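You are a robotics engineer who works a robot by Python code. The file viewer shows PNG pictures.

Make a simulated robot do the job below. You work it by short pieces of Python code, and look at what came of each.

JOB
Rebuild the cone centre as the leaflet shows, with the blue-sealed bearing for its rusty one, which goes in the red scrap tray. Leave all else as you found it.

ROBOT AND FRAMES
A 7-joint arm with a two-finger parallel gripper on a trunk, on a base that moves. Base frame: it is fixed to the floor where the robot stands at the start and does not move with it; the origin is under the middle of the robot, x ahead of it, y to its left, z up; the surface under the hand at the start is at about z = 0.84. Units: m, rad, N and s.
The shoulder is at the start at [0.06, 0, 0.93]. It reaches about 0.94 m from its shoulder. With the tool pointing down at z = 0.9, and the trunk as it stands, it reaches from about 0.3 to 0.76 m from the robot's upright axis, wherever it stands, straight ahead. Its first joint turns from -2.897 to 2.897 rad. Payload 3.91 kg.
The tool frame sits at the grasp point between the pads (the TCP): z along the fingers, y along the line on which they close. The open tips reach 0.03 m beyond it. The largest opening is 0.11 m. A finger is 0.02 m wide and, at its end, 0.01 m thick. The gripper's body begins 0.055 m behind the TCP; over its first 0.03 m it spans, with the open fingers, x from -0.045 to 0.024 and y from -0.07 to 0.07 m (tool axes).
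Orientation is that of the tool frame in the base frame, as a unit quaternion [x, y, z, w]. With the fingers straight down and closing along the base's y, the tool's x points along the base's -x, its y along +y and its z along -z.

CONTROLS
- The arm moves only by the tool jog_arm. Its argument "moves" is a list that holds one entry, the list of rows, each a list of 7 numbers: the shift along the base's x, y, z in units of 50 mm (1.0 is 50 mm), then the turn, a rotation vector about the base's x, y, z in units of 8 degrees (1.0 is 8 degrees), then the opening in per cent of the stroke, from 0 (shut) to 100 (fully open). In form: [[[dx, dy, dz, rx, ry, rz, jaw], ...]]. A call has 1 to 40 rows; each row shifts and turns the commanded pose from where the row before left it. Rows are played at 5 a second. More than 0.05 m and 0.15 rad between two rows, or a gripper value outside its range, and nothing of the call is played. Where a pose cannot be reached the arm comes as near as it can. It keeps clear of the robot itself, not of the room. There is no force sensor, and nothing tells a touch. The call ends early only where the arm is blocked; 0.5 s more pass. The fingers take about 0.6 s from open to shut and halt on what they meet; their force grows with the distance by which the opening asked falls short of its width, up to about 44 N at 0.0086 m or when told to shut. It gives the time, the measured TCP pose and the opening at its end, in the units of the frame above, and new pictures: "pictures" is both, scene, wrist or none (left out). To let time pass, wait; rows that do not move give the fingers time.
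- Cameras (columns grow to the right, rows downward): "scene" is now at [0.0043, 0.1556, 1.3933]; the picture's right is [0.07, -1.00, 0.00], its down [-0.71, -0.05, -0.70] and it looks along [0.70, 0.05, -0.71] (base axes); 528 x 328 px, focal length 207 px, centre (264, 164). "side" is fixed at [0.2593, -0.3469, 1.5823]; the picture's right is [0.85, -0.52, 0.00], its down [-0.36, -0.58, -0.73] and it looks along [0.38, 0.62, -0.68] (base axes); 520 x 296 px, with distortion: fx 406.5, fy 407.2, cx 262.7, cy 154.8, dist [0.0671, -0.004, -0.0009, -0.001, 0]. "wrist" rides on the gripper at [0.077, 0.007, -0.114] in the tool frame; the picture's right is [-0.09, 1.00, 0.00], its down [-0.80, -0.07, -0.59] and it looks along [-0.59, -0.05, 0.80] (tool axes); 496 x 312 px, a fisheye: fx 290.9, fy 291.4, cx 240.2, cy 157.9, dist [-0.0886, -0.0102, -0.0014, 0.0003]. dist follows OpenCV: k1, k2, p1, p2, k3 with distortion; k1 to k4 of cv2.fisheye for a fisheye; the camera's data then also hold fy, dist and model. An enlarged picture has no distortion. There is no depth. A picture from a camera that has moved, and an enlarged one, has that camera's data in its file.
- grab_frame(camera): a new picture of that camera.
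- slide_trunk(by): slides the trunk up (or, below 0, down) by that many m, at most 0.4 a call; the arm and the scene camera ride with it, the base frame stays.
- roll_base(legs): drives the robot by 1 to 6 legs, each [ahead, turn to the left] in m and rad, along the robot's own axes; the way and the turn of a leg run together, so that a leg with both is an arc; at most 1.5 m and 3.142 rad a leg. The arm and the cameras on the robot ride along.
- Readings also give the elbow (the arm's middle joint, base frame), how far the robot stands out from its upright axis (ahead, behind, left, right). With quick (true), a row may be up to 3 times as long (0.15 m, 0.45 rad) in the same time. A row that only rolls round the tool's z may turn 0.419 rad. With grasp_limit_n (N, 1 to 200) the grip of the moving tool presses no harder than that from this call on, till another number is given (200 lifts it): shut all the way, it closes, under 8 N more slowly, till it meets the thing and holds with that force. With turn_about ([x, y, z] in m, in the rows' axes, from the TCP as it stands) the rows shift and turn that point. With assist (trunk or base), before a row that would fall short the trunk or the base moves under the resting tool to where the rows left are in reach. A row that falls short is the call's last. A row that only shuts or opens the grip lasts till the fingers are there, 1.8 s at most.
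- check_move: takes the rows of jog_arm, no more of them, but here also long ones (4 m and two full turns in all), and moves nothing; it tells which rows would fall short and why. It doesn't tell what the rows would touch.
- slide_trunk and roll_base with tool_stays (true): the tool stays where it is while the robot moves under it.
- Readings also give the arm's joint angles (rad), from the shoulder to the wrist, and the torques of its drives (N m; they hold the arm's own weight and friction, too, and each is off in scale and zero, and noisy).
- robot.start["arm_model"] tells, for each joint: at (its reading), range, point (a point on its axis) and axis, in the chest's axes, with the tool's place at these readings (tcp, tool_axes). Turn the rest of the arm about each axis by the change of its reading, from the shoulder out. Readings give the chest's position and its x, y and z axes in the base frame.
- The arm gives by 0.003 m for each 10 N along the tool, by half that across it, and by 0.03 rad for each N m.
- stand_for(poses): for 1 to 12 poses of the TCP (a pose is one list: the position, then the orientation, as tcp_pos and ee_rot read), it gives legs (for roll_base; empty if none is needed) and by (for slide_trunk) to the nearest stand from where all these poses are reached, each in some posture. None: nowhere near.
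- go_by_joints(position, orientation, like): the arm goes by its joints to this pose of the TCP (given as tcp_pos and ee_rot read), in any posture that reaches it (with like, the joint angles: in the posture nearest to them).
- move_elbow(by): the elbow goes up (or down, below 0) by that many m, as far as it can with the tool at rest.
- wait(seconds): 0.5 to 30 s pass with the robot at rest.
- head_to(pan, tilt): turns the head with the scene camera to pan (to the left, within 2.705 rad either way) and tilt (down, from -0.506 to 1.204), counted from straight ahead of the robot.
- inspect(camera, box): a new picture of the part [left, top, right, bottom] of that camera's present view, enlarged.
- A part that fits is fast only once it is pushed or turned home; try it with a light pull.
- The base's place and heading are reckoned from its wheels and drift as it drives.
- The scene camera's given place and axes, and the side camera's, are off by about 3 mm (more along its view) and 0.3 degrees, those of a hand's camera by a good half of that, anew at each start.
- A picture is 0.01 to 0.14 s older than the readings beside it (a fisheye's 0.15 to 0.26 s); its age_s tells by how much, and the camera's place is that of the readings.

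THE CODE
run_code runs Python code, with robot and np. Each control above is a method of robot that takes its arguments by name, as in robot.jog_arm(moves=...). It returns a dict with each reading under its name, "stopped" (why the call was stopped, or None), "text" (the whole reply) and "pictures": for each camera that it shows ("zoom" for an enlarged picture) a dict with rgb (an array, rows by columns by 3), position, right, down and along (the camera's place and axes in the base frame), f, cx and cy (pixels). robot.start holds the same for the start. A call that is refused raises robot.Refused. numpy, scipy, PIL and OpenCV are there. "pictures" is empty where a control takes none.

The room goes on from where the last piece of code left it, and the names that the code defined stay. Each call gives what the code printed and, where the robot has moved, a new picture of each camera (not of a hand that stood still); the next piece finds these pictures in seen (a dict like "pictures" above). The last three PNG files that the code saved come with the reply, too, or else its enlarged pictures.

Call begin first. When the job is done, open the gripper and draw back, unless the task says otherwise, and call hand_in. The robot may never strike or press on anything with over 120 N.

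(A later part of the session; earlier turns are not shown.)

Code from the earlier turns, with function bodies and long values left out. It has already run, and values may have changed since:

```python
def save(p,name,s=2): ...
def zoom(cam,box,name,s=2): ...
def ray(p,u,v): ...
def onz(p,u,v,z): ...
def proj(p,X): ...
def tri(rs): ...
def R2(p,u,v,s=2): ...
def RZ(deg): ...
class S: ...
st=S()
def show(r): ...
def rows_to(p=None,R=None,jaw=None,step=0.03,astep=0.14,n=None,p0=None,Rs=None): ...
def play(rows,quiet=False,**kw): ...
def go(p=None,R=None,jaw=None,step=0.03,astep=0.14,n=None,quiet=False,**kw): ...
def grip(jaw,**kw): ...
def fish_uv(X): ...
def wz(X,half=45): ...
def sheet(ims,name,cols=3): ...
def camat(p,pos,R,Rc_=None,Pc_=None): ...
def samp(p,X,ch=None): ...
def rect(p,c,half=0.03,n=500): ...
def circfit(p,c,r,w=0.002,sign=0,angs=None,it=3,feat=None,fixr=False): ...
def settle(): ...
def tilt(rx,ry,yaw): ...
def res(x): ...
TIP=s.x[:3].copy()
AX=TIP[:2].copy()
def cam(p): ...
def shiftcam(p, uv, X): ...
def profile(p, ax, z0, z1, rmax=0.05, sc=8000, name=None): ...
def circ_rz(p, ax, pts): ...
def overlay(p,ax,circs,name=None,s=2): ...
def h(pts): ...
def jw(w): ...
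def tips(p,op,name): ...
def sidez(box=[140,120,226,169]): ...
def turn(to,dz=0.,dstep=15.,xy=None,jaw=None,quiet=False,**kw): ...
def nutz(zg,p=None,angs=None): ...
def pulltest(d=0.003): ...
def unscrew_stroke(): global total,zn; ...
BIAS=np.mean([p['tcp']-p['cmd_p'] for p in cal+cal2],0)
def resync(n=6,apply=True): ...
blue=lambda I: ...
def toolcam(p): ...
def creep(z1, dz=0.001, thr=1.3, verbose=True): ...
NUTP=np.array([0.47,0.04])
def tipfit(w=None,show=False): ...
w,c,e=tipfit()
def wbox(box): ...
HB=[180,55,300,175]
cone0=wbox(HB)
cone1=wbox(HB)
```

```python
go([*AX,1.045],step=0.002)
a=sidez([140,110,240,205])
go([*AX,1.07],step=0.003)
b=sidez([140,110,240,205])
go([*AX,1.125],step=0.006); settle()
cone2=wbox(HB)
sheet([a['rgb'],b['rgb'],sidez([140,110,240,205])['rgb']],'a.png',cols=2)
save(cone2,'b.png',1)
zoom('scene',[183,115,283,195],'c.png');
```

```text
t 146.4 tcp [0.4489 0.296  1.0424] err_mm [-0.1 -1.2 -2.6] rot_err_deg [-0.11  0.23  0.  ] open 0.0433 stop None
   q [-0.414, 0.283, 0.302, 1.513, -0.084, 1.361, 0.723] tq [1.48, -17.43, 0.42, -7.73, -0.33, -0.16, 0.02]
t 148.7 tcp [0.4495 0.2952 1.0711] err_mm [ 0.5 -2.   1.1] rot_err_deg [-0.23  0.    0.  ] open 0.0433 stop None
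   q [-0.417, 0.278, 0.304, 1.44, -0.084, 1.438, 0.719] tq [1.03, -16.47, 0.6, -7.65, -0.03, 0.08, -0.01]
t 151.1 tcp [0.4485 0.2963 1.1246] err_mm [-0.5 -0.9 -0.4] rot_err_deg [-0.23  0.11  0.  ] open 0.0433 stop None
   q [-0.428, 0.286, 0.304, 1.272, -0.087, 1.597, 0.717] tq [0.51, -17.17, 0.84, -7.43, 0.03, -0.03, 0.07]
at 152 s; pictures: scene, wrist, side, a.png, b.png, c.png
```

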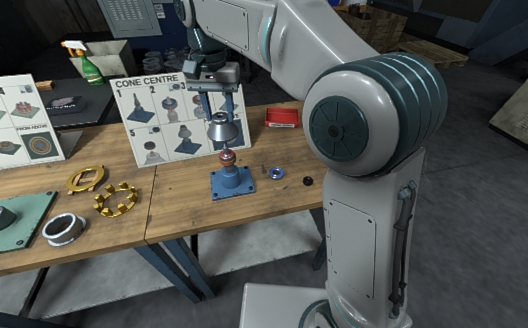

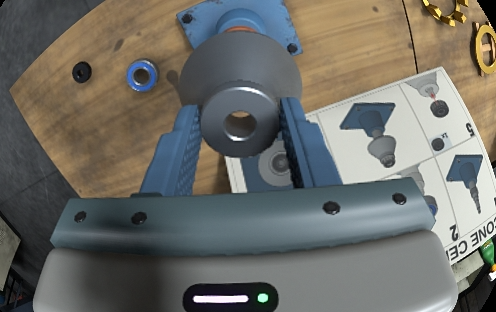

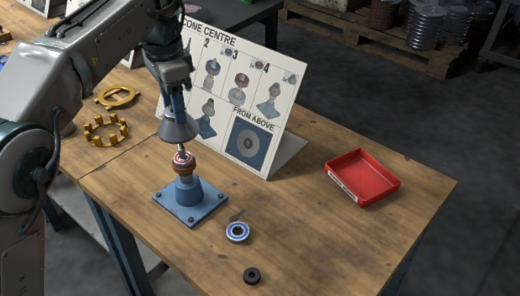

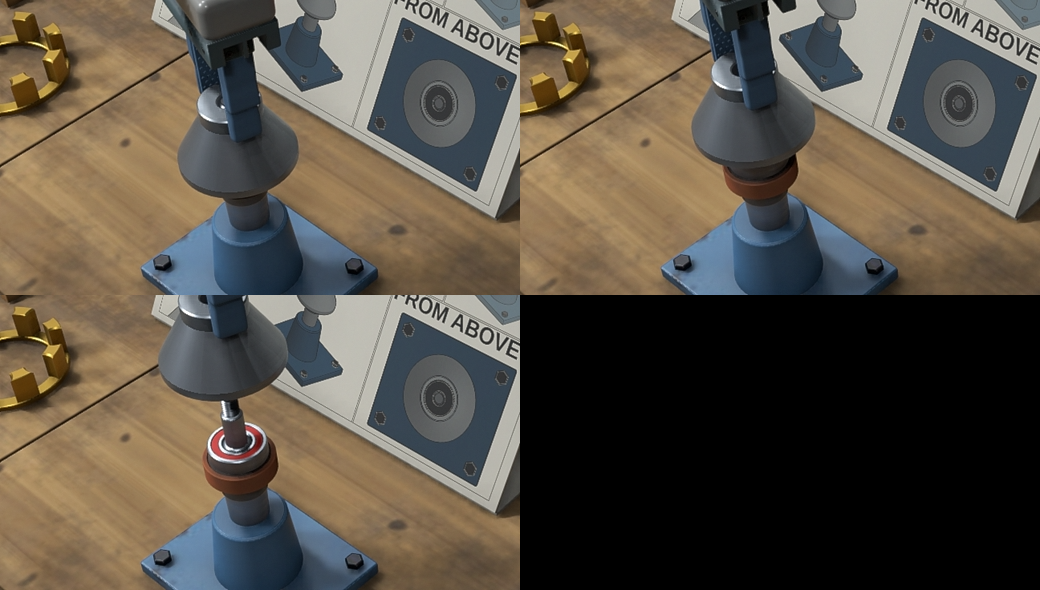

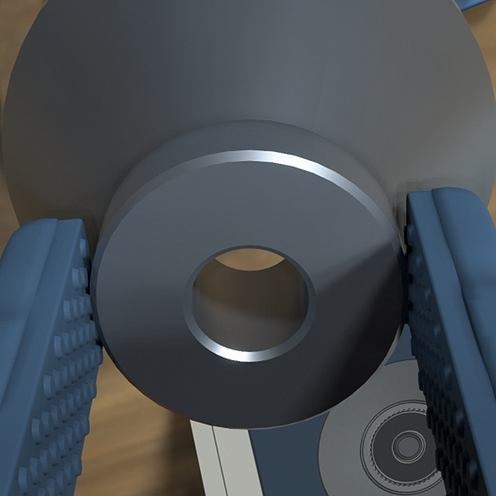

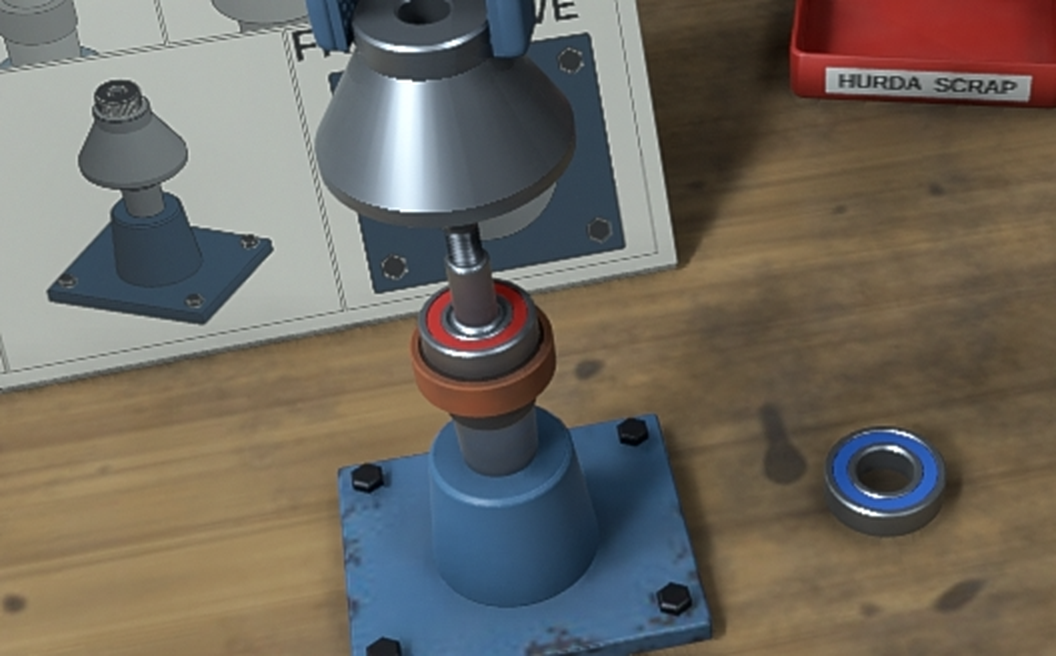

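```python
CONEP=np.array([0.59,-0.02])
go([0.47,0.20,1.125],step=0.012,quiet=True)
go([*CONEP,1.06],step=0.018,quiet=True)
go([*CONEP,0.94],step=0.015,quiet=True)
go([*CONEP,0.918],step=0.005); settle()
print(creep(0.905,thr=2.5))
```

```text
t 161.5 tcp [ 0.5904 -0.0202  0.9177] err_mm [ 0.4 -0.2 -0.3] rot_err_deg [-0.11  0.11  0.  ] open 0.0433 stop None
   q [0.106, 0.461, 0.091, 1.595, -0.049, 1.089, -0.003] tq [0.58, -20.72, 0.33, -7.52, 0.0, 0.1, 0.04]
0.917 meas 0.9194 dv 0.0 [0.5, -20.34, 0.39, -7.08, -0.01, 0.03, 0.06]
0.916 meas 0.9159 dv 0.12 [0.63, -19.99, 0.33, -7.13, 0.0, 0.1, 0.06]
0.915 meas 0.9153 dv -0.49 [0.75, -21.06, 0.39, -7.15, 0.01, -0.07, 0.06]
0.914 meas 0.9153 dv -0.23 [0.8, -21.05, 0.3, -7.06, -0.02, 0.02, 0.06]
0.913 meas 0.9134 dv 0.07 [0.75, -21.17, 0.43, -6.7, -0.01, 0.0, 0.03]
0.912 meas 0.9141 dv 0.33 [0.65, -20.01, 0.51, -7.02, -0.11, -0.06, 0.12]
0.911 meas 0.9141 dv 1.67 [0.68, -19.37, 0.47, -6.0, 0.0, 0.07, 0.04]
0.91 meas 0.9141 dv 2.97 [0.83, -18.08, 0.59, -5.34, 0.1, 0.2, 0.08]
True
at 166 s; pictures: scene, wrist, side
```

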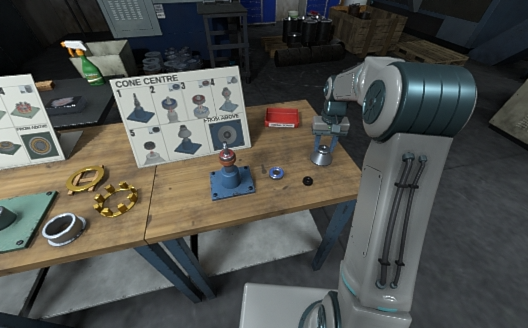

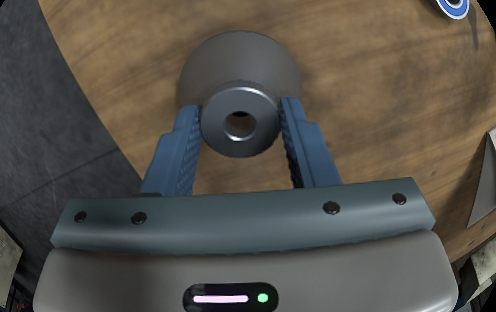

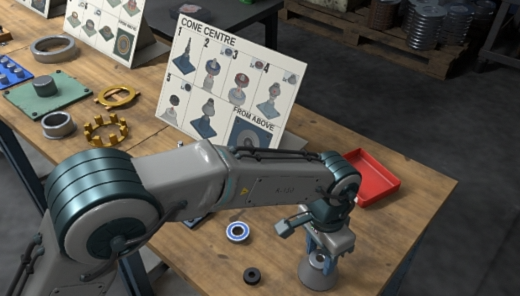

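```python
go(st.p-[0,0,0.001])
cone3=wbox(HB)
grip(jw(0.07)); settle(); show(st.last)
cone4=wbox(HB)
go([*CONEP,0.96],step=0.012,quiet=True)
go([*CONEP,1.075],quiet=True)
go([*AX,1.075],quiet=True)
resync(6)
go([*AX,1.075],quiet=True); settle()
w,c,e=tipfit(); print('tip seen at',c,(c-TIP)*1e3,e)
stack_w=wz([*AX,0.985],half=50); save(stack_w,'a.png')
stack_s=sidez([140,135,226,190]); save(stack_s,'b.png')
stack_h=zoom('scene',[183,130,271,185],'c.png')
```

```text
t 166.2 tcp [ 0.5886 -0.023   0.9138] err_mm [-1.4 -3.   4.8] rot_err_deg [-0.   -0.11  0.11] open 0.0433 stop None
   q [0.106, 0.466, 0.091, 1.606, -0.049, 1.072, -0.003] tq [0.35, -16.27, 0.06, -5.53, -0.2, 0.07, 0.16]
t 167.0 tcp [ 0.5893 -0.0218  0.9097] err_mm [-0.7 -1.8  0.7] rot_err_deg [-0.    0.    0.11] open 0.0698 stop None
   q [0.106, 0.469, 0.091, 1.609, -0.049, 1.065, -0.003] tq [0.6, -16.85, 0.36, -4.84, 0.0, 0.03, 0.08]
t 167.6 tcp [ 0.5892 -0.0218  0.9098] err_mm [-0.8 -1.8  0.8] rot_err_deg [-0.    0.    0.11] open 0.0698 stop None
   q [0.106, 0.469, 0.091, 1.609, -0.049, 1.065, -0.003] tq [0.61, -16.39, 0.34, -5.03, 0.0, 0.01, 0.06]
resync [ 0.75 -0.48  0.93] +- [0.18 0.36 0.13]
tip seen at [0.4495 0.2983 1.021 ] [0.5095 1.1039 0.    ] 9.039770262632071e-05
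at 178 s; pictures: scene, wrist, side, a.png, b.png, c.png
```

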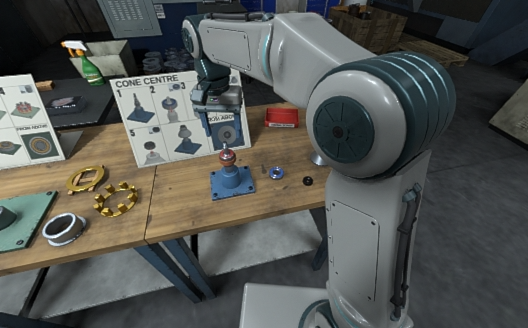

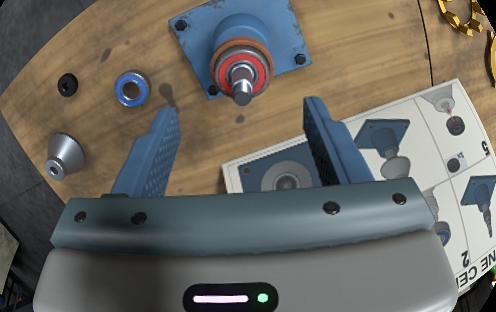

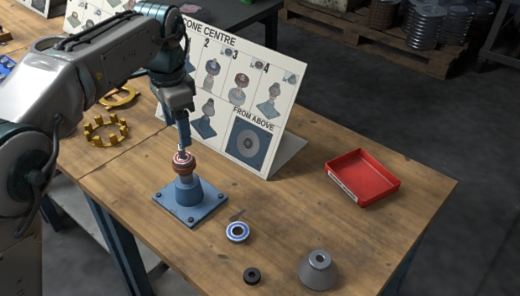

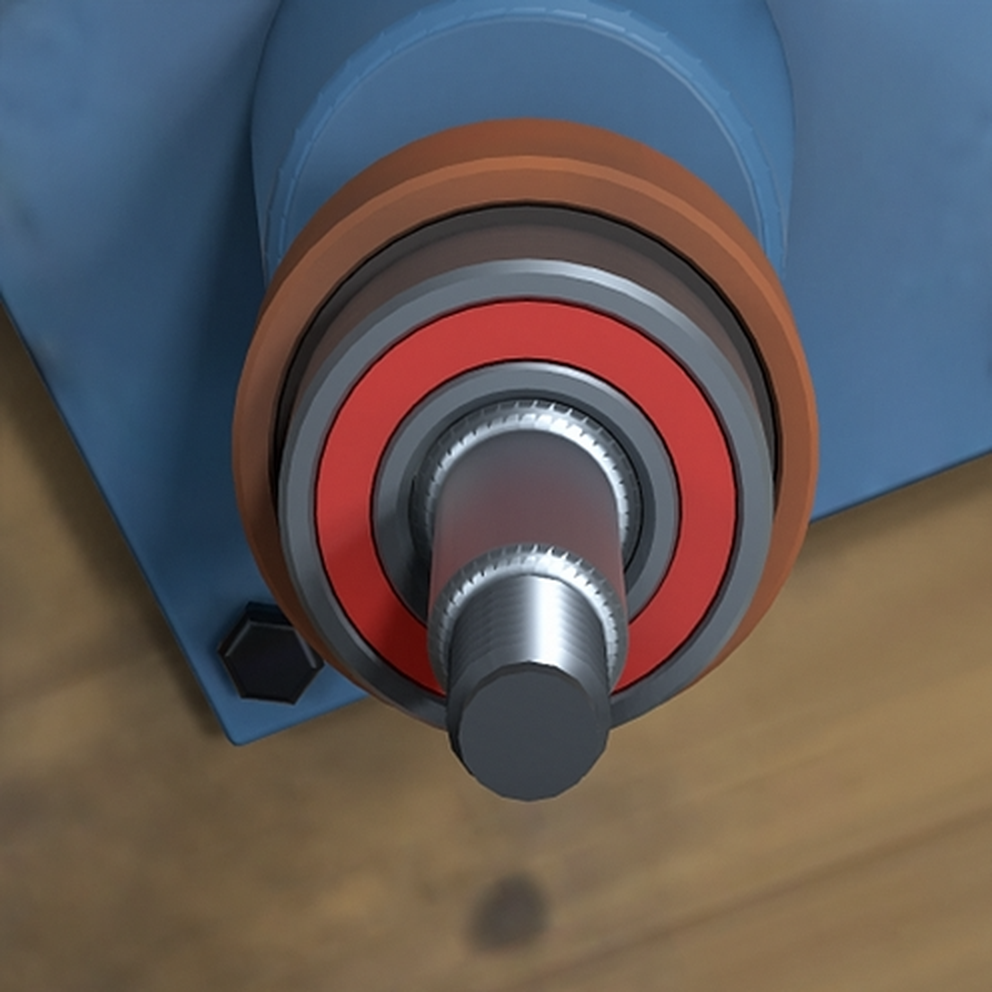

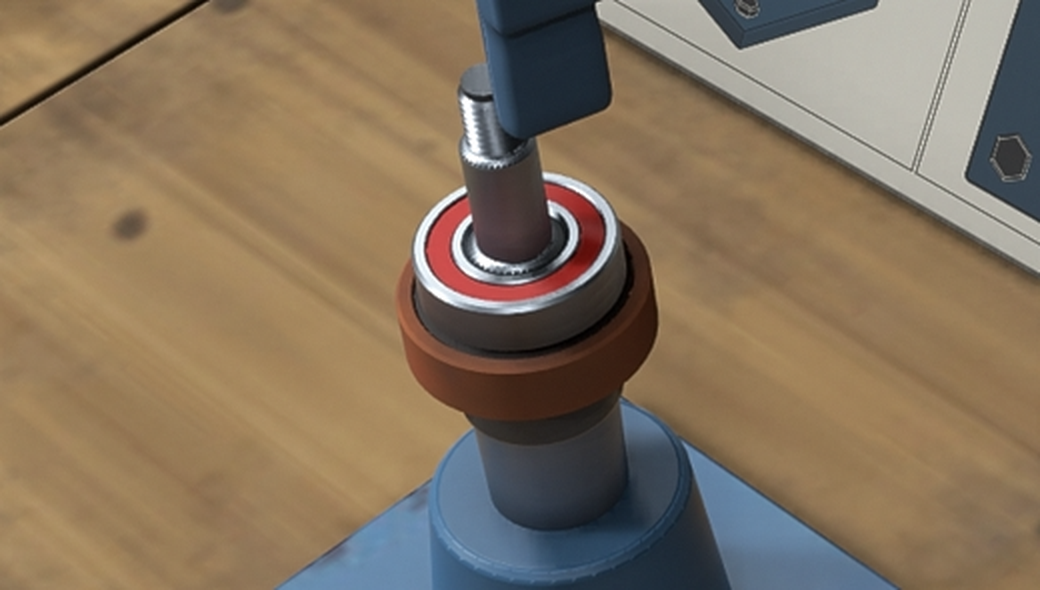

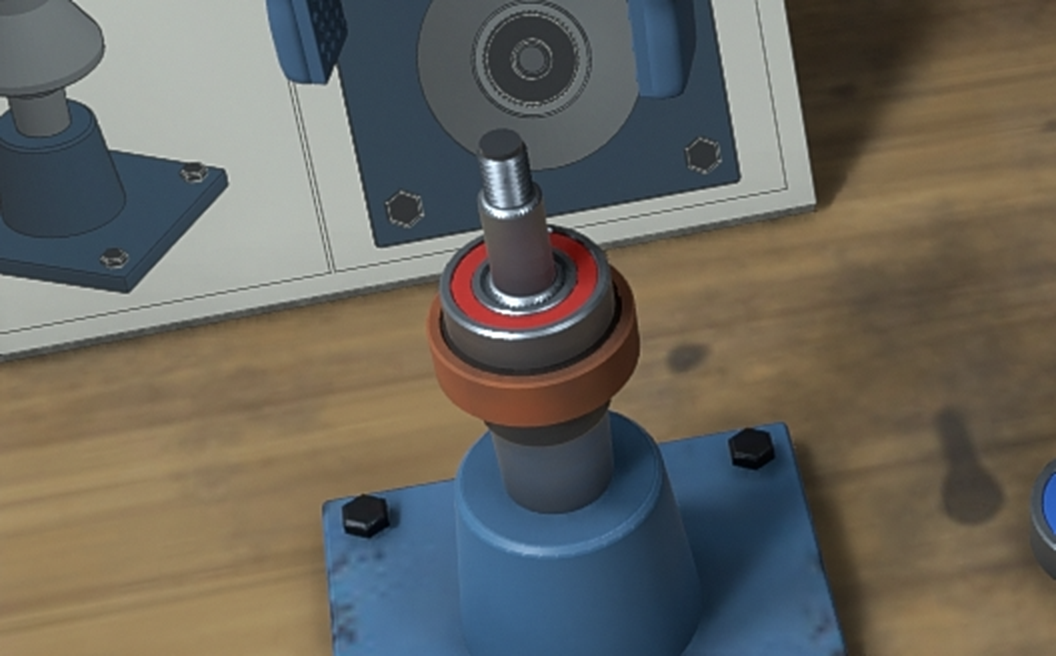

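```python
red=lambda I:(I[...,0]-I[...,1])/100
def axisz(p,c):
    o,d=ray(p,*proj(p,c)); t=((AX-o[:2])@d[:2])/(d[:2]@d[:2]); return o+t*d
print('red top',circ_rz(stack_s,AX,h([(412,252),(515,313),(620,232),(550,172),(450,298)])))
print('red seal',circ_rz(stack_s,AX,h([(426,250),(515,301),(606,234),(552,184)])))
print('rusty top',circ_rz(stack_s,AX,h([(396,302),(530,375),(654,280),(450,360),(620,344)])))
qw=shiftcam(cam(stack_w),h([(530,734)])[0],TIP)
c,r,e=circfit(qw,[*AX,0.973],0.0178,w=0.002,sign=-1,feat=red); print(c,r,e,axisz(qw,c))
c,r,e=circfit(stack_s,[*AX,0.973],0.0178,w=0.002,sign=-1,feat=red); print(c,r,e,axisz(stack_s,c))
overlay(stack_s,AX,[(0.021,0.973),(0.021,0.962),(0.026,0.959),(0.026,0.946),(0.008,1.003),(0.01,0.971)],'a.png')
overlay(qw,AX,[(0.021,0.973),(0.021,0.962),(0.026,0.959),(0.026,0.946),(0.008,1.003),(0.01,0.971)],'b.png');
```

```text
red top (array([0.0208, 0.9778]), array([-0.06,  0.58,  0.23,  0.07, -0.82]))
red seal (array([0.0179, 0.9777]), array([ 0.07, -0.18,  0.29, -0.17]))
rusty top (array([0.026 , 0.9648]), array([-0.15, -0.03,  0.41, -1.64,  1.41]))
[0.451  0.2969 0.973 ] 0.018156071359100617 1.3176561133544304e-05 [0.449  0.297  0.9785]
[0.4482 0.298  0.973 ] 0.01980630754583666 0.0001649579051390196 [0.4481 0.2975 0.9736]
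at 178 s; pictures: a.png, b.png
```

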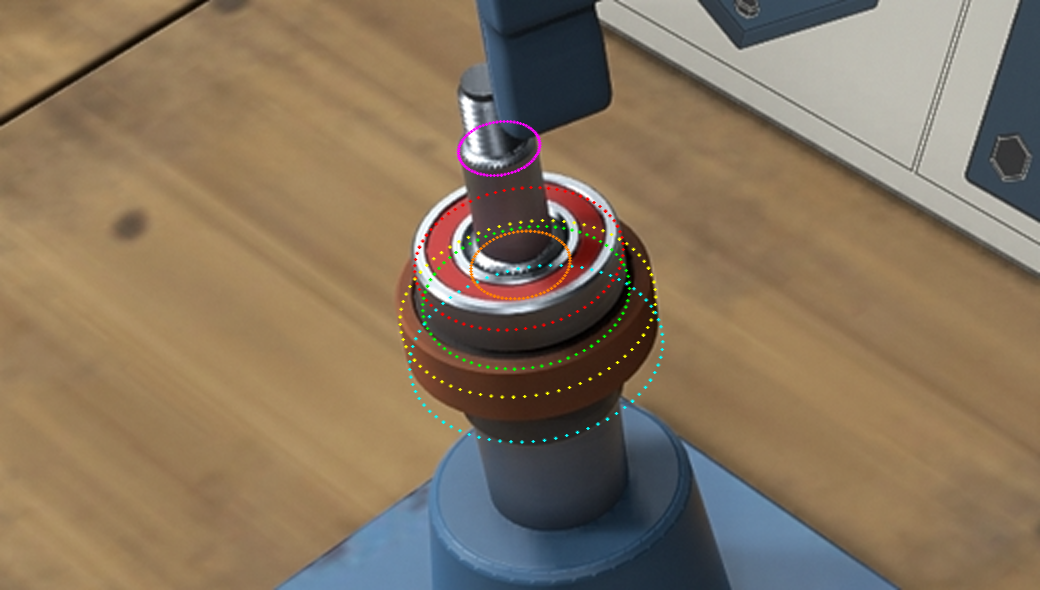

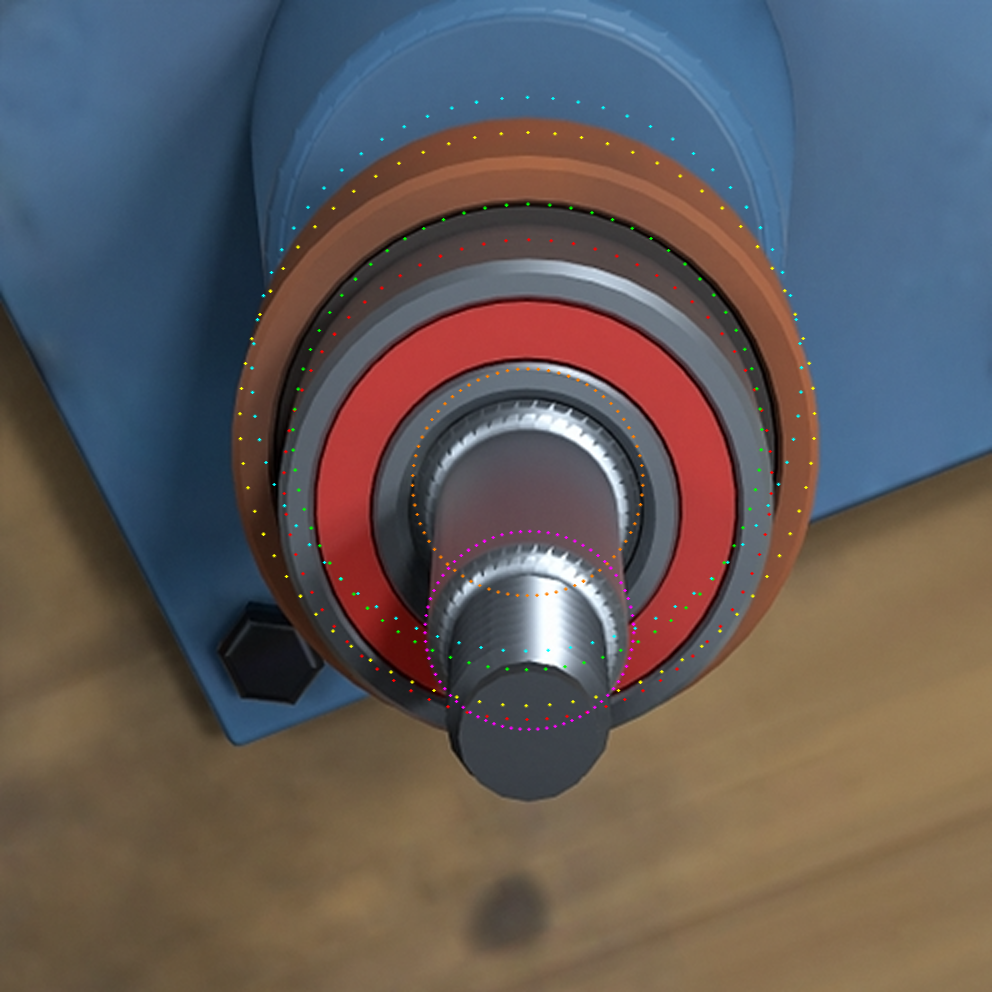

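```python
RED_TOP=0.9785; RED_SEAL=0.01772
def sealfit(w,c0,r0,feat,tool=False,w0=0.002,angs=None):
    q=toolcam(w) if tool else cam(w)
    c,r,e=circfit(q,c0,r0,w=w0,sign=-1,feat=feat,angs=angs,it=4)
    # the height at which the radius comes out as r0
    o=q['position']; X=o+(c-o)*r0/r
    return c,r,e,X
c,r,e=circfit(qw,[*AX,RED_TOP],0.0178,w=0.002,sign=-1,feat=red); print(c,r); RED_SEAL=r
go([0.4495,0.2980,1.02],jaw=jw(0.06),step=0.015,quiet=True)
go([0.4495,0.2980,0.9988],step=0.007); settle()
w=wbox(HB); c,r,e,X=sealfit(w,[*AX,RED_TOP],RED_SEAL,red); print(c,r,e,X, 'off',(c-st.p)*1e3)
save(w,'a.png'); save(sidez([140,135,226,190]),'b.png')
```

```text
[0.449  0.297  0.9785] 0.01768932032544282
t 180.2 tcp [0.4501 0.2964 0.999 ] err_mm [ 0.6 -1.6  0.2] rot_err_deg [-0.11  0.    0.11] open 0.0594 stop None
   q [-0.421, 0.304, 0.291, 1.611, -0.093, 1.243, 0.73] tq [0.6, -13.86, 0.81, -5.41, -0.01, -0.02, 0.07]
[0.4484 0.2977 0.9785] 0.017580749120289917 2.018389921880359e-05 [0.4489 0.2977 0.9777] off [ -1.0634  -0.2679 -20.3   ]
at 181 s; pictures: scene, wrist, side, a.png, b.png
```

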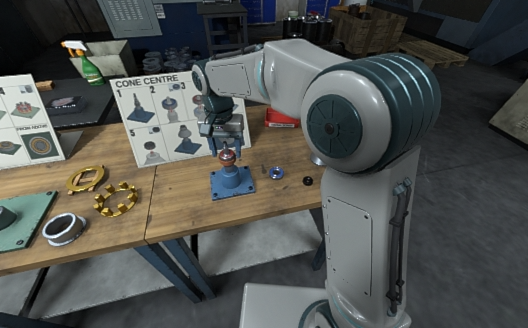

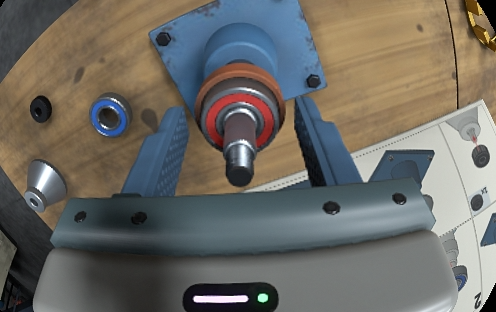

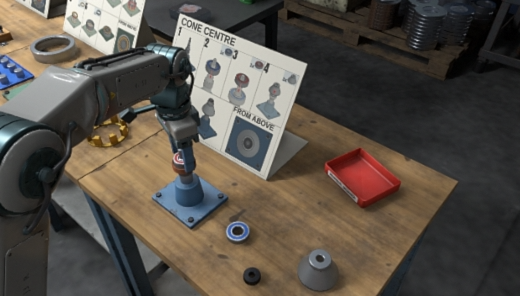

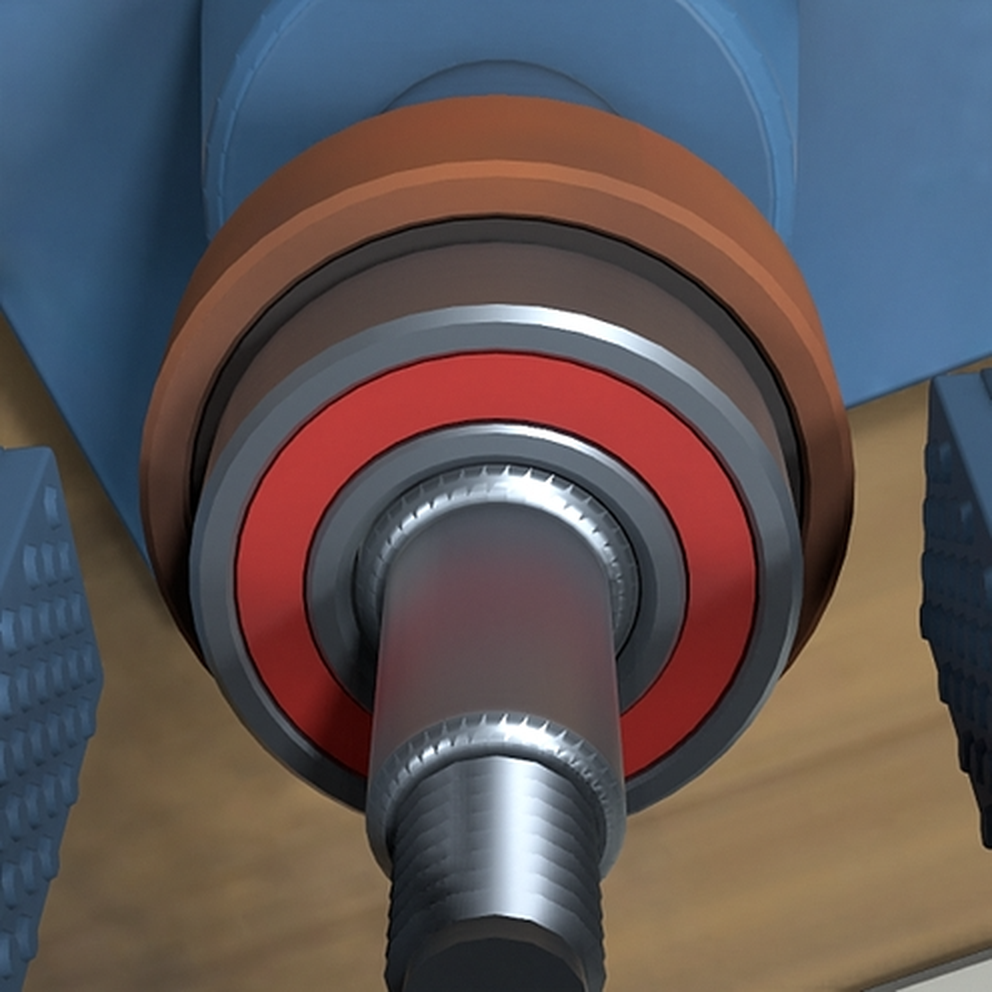

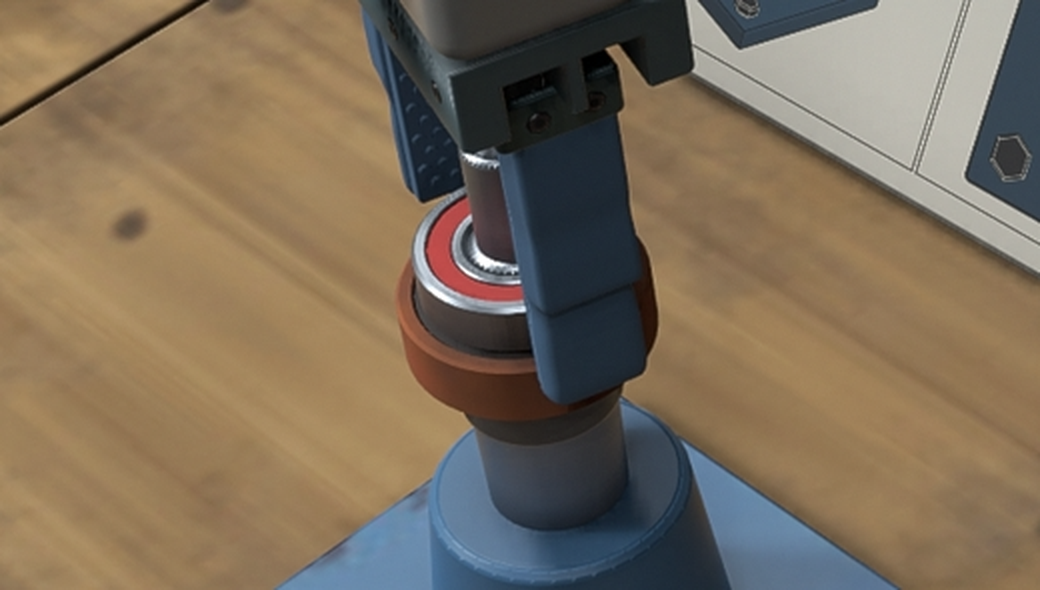

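```python
go([0.4489,0.2977,0.9982],quiet=True)
grip(0,grasp_limit_n=25); settle()
red0=wbox(HB); c,r,e,X=sealfit(red0,[0,0,-0.0205],RED_SEAL,red,tool=True); print('in hand',X*1e3,e); RED_IN0=X
for k in range(4): go(st.p+[0,0,0.002])
settle()
red1=wbox(HB); c,r,e,X=sealfit(red1,[0,0,-0.0205],RED_SEAL,red,tool=True); print('in hand',X*1e3,e)
sheet([red0['rgb'],red1['rgb']],'a.png',cols=2)
```

```text
t 182.6 tcp [0.4482 0.2954 0.999 ] err_mm [-0.7 -2.3  0.8] rot_err_deg [-0.11  0.    0.11] open 0.0415 stop None
   q [-0.421, 0.3, 0.293, 1.614, -0.093, 1.241, 0.731] tq [0.42, -13.23, 0.98, -5.4, 0.02, 0.04, 0.04]
in hand [  0.2874  -0.2039 -20.6848] 2.0456526958895216e-05
t 183.8 tcp [0.4491 0.2964 0.9992] err_mm [ 0.2 -1.3 -1. ] rot_err_deg [-0.    0.    0.11] open 0.0412 stop None
   q [-0.421, 0.3, 0.293, 1.611, -0.093, 1.246, 0.73] tq [0.3, -13.4, 0.81, -5.5, -0.06, 0.03, 0.09]
t 184.4 tcp [0.448  0.2953 1.0028] err_mm [-0.9 -2.4  0.6] rot_err_deg [-0.    0.    0.11] open 0.0412 stop None
   q [-0.419, 0.298, 0.293, 1.607, -0.091, 1.25, 0.728] tq [1.16, -14.29, 0.34, -5.62, -0.22, 0.09, 0.04]
t 184.9 tcp [0.448  0.2959 1.0031] err_mm [-0.9 -1.8 -1.1] rot_err_deg [-0.11  0.    0.11] open 0.0412 stop None
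   q [-0.421, 0.298, 0.293, 1.604, -0.093, 1.255, 0.73] tq [0.62, -14.04, 0.44, -5.67, -0.02, 0.05, 0.05]
t 185.4 tcp [0.4478 0.2966 1.0053] err_mm [-1.1 -1.1 -0.9] rot_err_deg [-0.11  0.    0.11] open 0.0412 stop None
   q [-0.421, 0.297, 0.293, 1.599, -0.091, 1.26, 0.73] tq [0.43, -14.11, 0.78, -5.52, -0.05, 0.03, 0.06]
in hand [  0.3106  -0.2084 -20.7372] 1.9847336387643355e-05
at 186 s; pictures: scene, wrist, side, a.png
```

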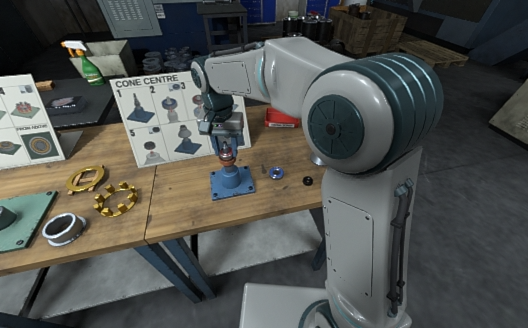

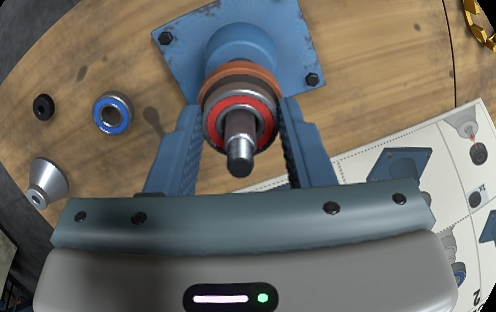

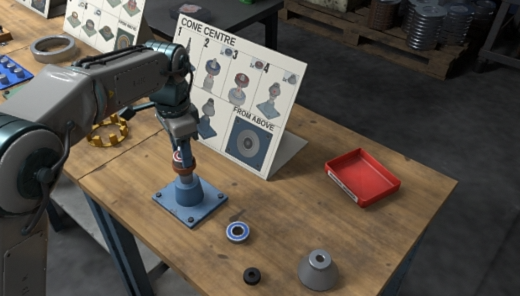

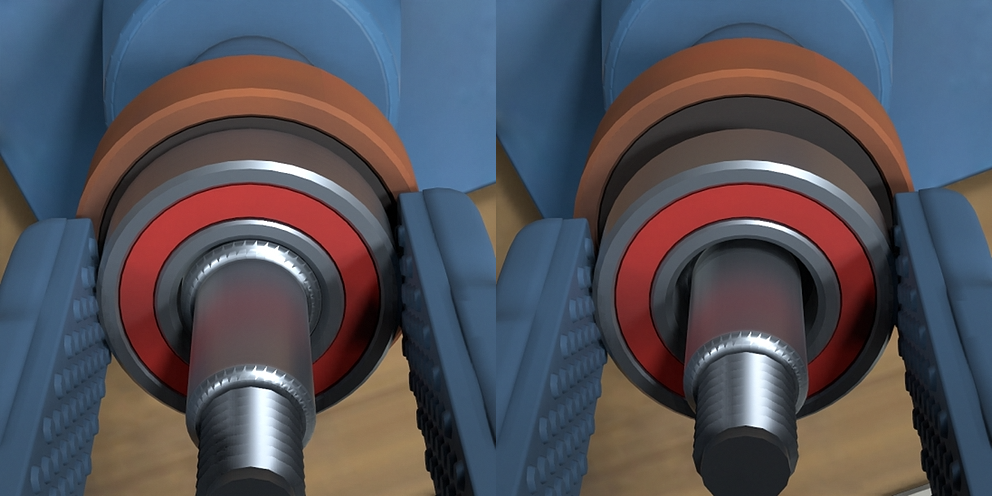

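```python
go([st.p[0],st.p[1],1.02],step=0.003,quiet=True)
go([st.p[0],st.p[1],1.08],step=0.007)
REDP=np.array([0.58,0.10])
go([0.49,0.19,1.08],step=0.02,quiet=True)
go([*REDP,1.0],step=0.025,quiet=True)
go([*REDP,0.90],step=0.02,quiet=True)
go([*REDP,0.878],step=0.006); settle()
print(creep(0.868,thr=1.2))
```

```text
t 189.6 tcp [0.4492 0.2956 1.0802] err_mm [ 0.3 -2.1  0.2] rot_err_deg [-0.    0.    0.11] open 0.0412 stop None
   q [-0.426, 0.274, 0.295, 1.415, -0.082, 1.464, 0.719] tq [0.56, -13.45, 0.62, -5.64, -0.01, 0.04, 0.06]
t 195.7 tcp [0.5791 0.0973 0.878 ] err_mm [-0.9 -2.7  0. ] rot_err_deg [-0.11  0.    0.11] open 0.0412 stop None
   q [-0.094, 0.503, 0.124, 1.656, -0.075, 0.988, 0.243] tq [0.96, -16.9, 0.35, -5.07, -0.01, -0.07, 0.07]
0.877 meas 0.8774 dv 0.0 [0.48, -17.08, 0.38, -5.18, 0.01, 0.04, 0.08]
0.876 meas 0.8776 dv 0.79 [0.54, -16.5, 0.44, -4.68, 0.01, -0.02, 0.08]
0.875 meas 0.8767 dv -0.09 [0.32, -16.9, 0.44, -4.97, -0.05, -0.04, 0.09]
0.874 meas 0.8737 dv -0.0 [0.53, -16.88, 0.46, -4.92, -0.03, -0.03, 0.07]
0.873 meas 0.8736 dv 0.02 [0.26, -16.54, 0.62, -5.07, -0.04, -0.05, 0.11]
0.872 meas 0.8727 dv -0.09 [0.31, -16.93, 0.31, -4.98, -0.04, -0.05, 0.08]
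0.871 meas 0.8724 dv -0.24 [0.03, -16.85, 0.65, -5.17, 0.03, 0.05, 0.09]
0.87 meas 0.8707 dv 1.51 [0.36, -14.92, 0.39, -4.39, 0.01, 0.02, 0.07]
True
at 200 s; pictures: scene, wrist, side
```

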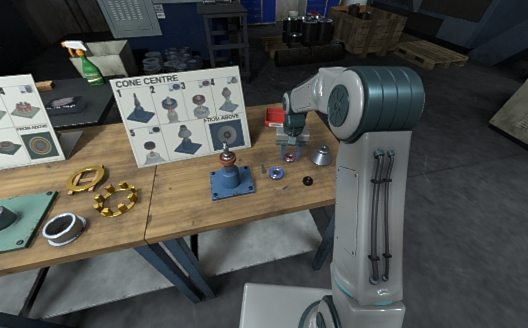

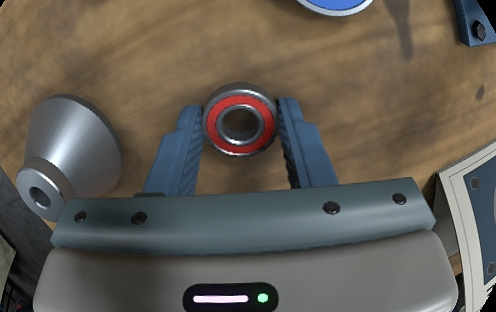

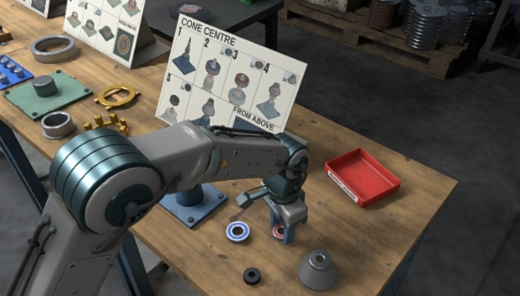

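```python
go(st.p+[0,0,0.0006],quiet=True)
grip(jw(0.06))
go([*REDP,0.92],step=0.012,quiet=True)
go([0.55,0.12,1.075],quiet=True)
go([*AX,1.075],jaw=jw(0.07),quiet=True)
resync(6)
go([*AX,1.075],quiet=True); settle()
w,c,e=tipfit(); print('tip seen at',c,(c-TIP)*1e3,e)
rust_w=wz([*AX,0.98],half=50); save(rust_w,'a.png')
rust_s=sidez([140,135,226,190]); save(rust_s,'b.png')
tr=sidez([315,140,415,215]); save(tr,'c.png')
```

```text
t 201.1 tcp [0.5799 0.097  0.8703] err_mm [-0.1 -3.  -0.3] rot_err_deg [-0.11  0.    0.11] open 0.06 stop None
   q [-0.096, 0.513, 0.122, 1.66, -0.077, 0.974, 0.246] tq [0.72, -16.85, 0.49, -4.82, 0.0, 0.02, 0.06]
resync [ 0.38 -1.84 -0.05] +- [0.22 0.28 0.2 ]
tip seen at [0.4488 0.297  1.021 ] [-0.1687 -0.2454  0.    ] 9.946941304662775e-05
at 210 s; pictures: scene, wrist, side, a.png, b.png, c.png
```

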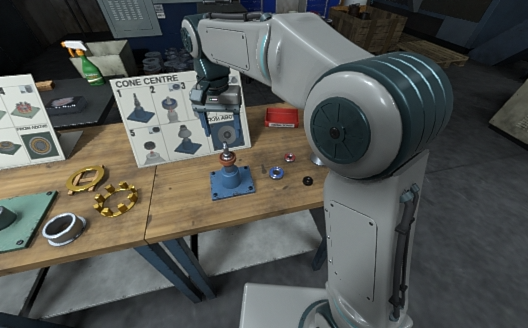

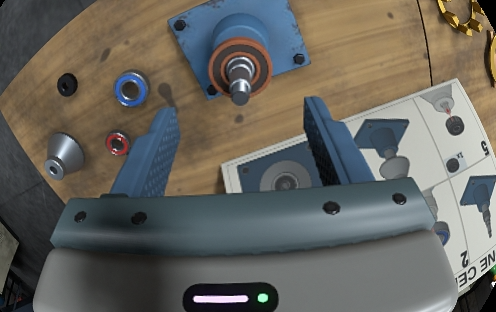

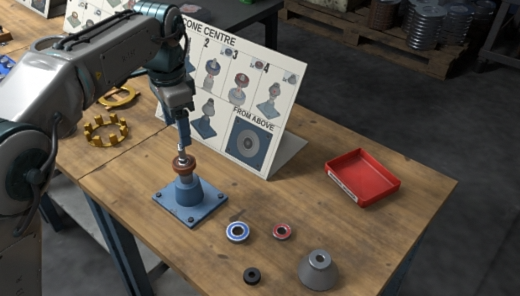

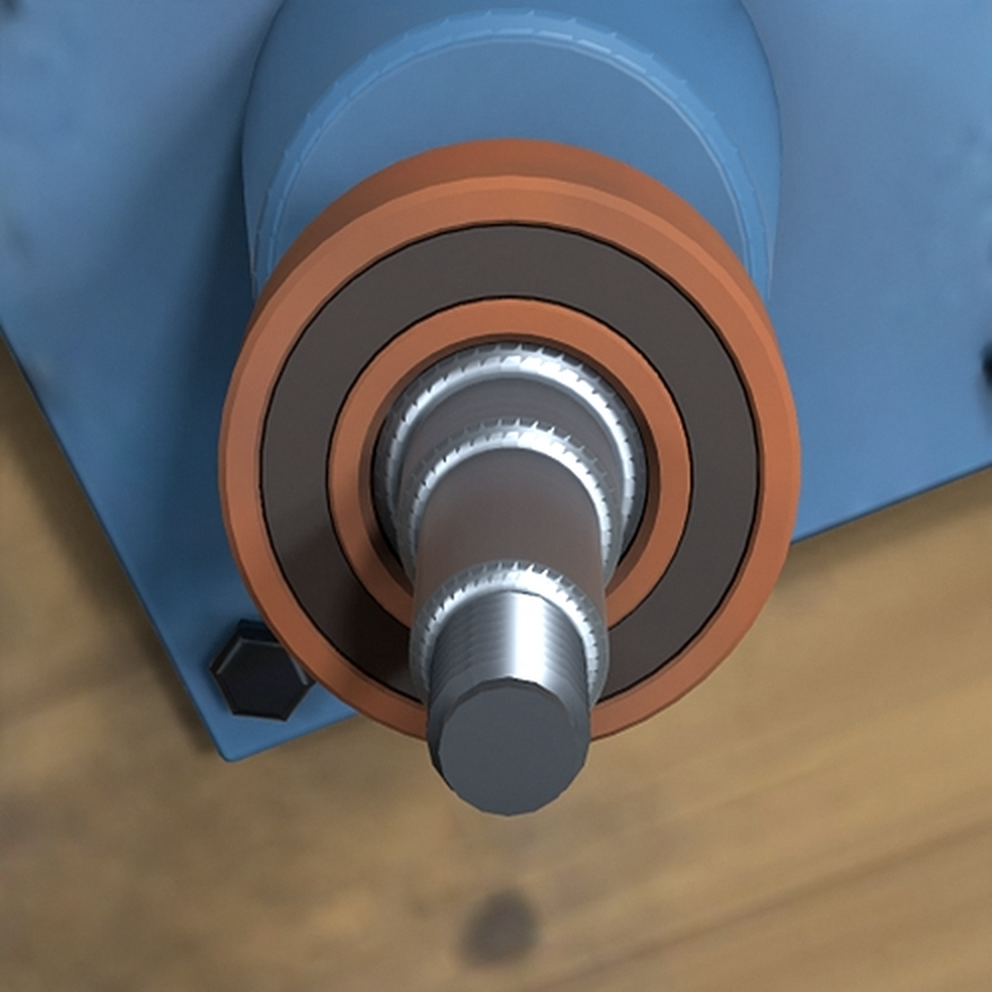

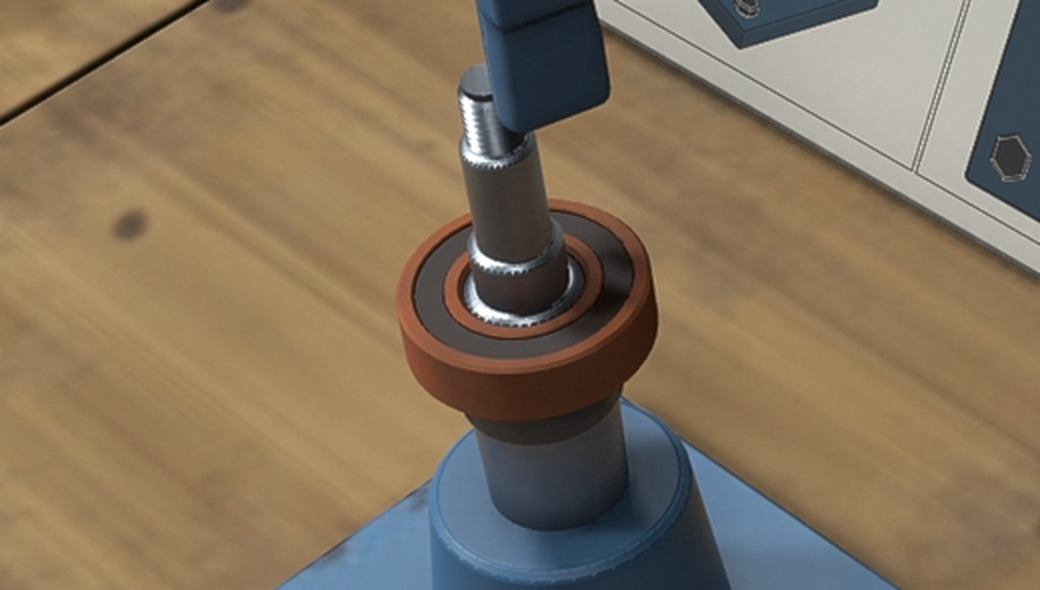

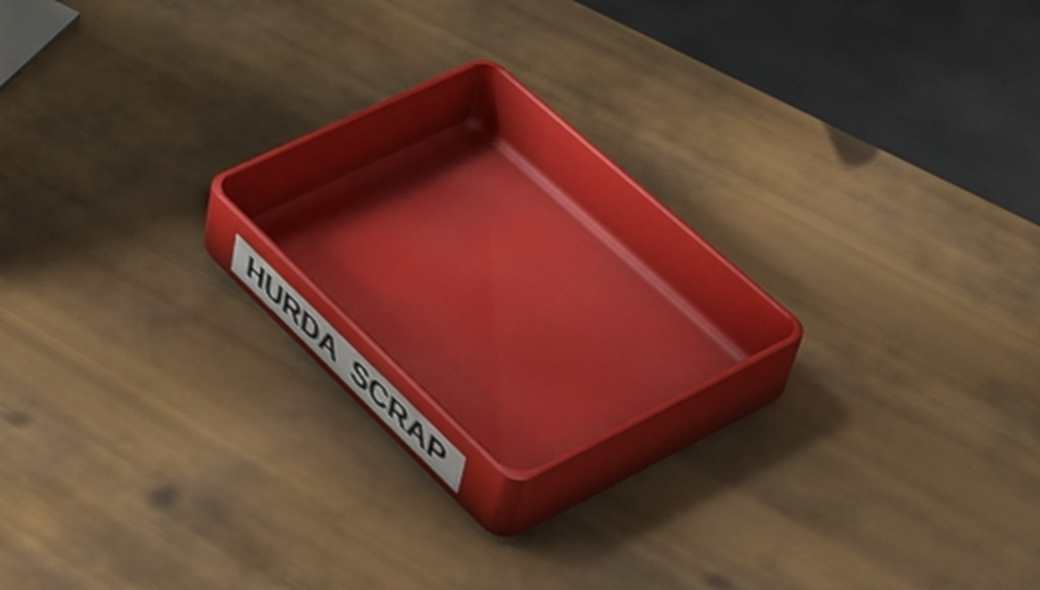

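```python
for nm,uv in dict(near_bot=(507,538),left_bot=(205,243),right_bot=(783,397)).items(): print(nm,onz(tr,*h([uv])[0],0.839))
for z in (0.869,0.874):
  for nm,uv in dict(near=(520,480),left=(212,183),right=(803,332),far=(485,60)).items(): print(z,nm,onz(tr,*h([uv])[0],z))
for P,e in [((0.80,0.12,0.88),(0,0,0)),((0.81,0.12,0.88),(0,-10,0)),((0.81,0.12,0.88),(0,-20,0)),((0.81,0.12,0.88),(0,-30,0))]:
    print(P,e,robot.check_move(moves=[rows_to(P,tilt(*e),n=1)])['text'])
print(robot.stand_for(poses=[[0.83,0.12,0.88,0,1,0,0]])['text'])
```

```text
near_bot [0.7842 0.0593 0.839 ]
left_bot [0.7838 0.2051 0.839 ]
right_bot [0.8958 0.0573 0.839 ]
0.869 near [0.7811 0.0577 0.869 ]
0.869 left [0.7814 0.2034 0.869 ]
0.869 right [0.8949 0.0573 0.869 ]
0.869 far [0.8954 0.2025 0.869 ]
0.874 near [0.7775 0.0549 0.874 ]
0.874 left [0.7777 0.1996 0.874 ]
0.874 right [0.8905 0.0545 0.874 ]
0.874 far [0.891  0.1987 0.874 ]
(0.8, 0.12, 0.88) (0, 0, 0) would fall short: row 1 (row 1: the arm is stretched; short by 0.05 m and 0.0 rad; no clear posture reaches the last pose from here; it does with the base 0.1 m ahead and 0.0 to the left; it does with the tool turned by [0.367, -0.367, 0.0] rad about the base axes; with assist the robot looks for a place from which the rows are in reach)
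(0.81, 0.12, 0.88) (0, -10, 0) would fall short: row 1 (row 1: the arm is stretched; short by 0.009 m and 0.0 rad; the last pose is in reach with the trunk moved by 0.05 m; with assist the robot looks for a place from which the rows are in reach)
(0.81, 0.12, 0.88) (0, -20, 0) every row is in reach
(0.81, 0.12, 0.88) (0, -30, 0) every row is in reach
legs: [[0.0, -0.464], [0.1677, 0.0], [0.0, 0.726]]
by: 0.1
at 210 s; pictures: scene, wrist, side
```

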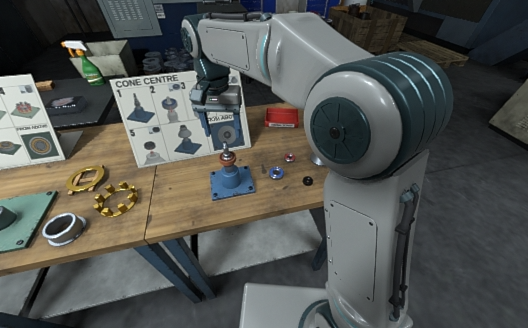

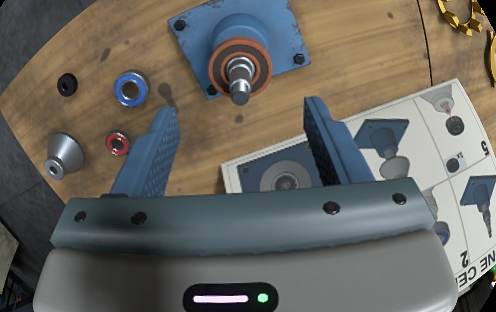

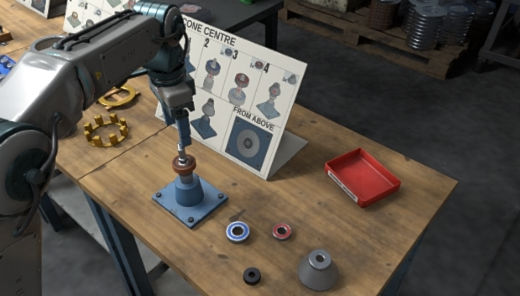

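```python
rustf=lambda I:-(I[...,0]-I[...,2])/100
qw=shiftcam(cam(rust_w),h([(508,747)])[0],TIP)
c,r,e=circfit(qw,[*AX,0.966],0.0222,w=0.0015,sign=-1,feat=rustf); X=axisz(qw,c); print(c,r,e,X)
RUST_TOP=X[2]
c,r,e=circfit(qw,X,0.0222,w=0.001,sign=-1,feat=rustf); RUST_SEAL=r; print(r)
go([*AX,1.01],step=0.015,quiet=True)
go([*AX,0.9840],step=0.007); settle()
w=wbox(HB); c,r,e,X=sealfit(w,[*AX,RUST_TOP],RUST_SEAL,rustf,w0=0.0015); print(c,r,e,X, 'off',(X-st.p)*1e3)
save(w,'a.png'); save(sidez([140,135,226,190]),'b.png')
```

```text
[0.4494 0.2972 0.966 ] 0.02233837334916307 3.195776363175938e-05 [0.449  0.2972 0.9671]
0.022227799681746326
t 212.8 tcp [0.4484 0.2962 0.9835] err_mm [-0.6 -1.  -0.5] rot_err_deg [-0.11  0.    0.11] open 0.0702 stop None
   q [-0.443, 0.309, 0.264, 1.642, -0.087, 1.203, 0.724] tq [0.57, -13.51, 0.58, -5.2, -0.03, -0.03, 0.03]
[0.448  0.2974 0.9671] 0.022080133852149533 4.887718311177326e-05 [0.4485 0.2974 0.9662] off [ -0.5459   0.1479 -17.768 ]
at 213 s; pictures: scene, wrist, side, a.png, b.png
```

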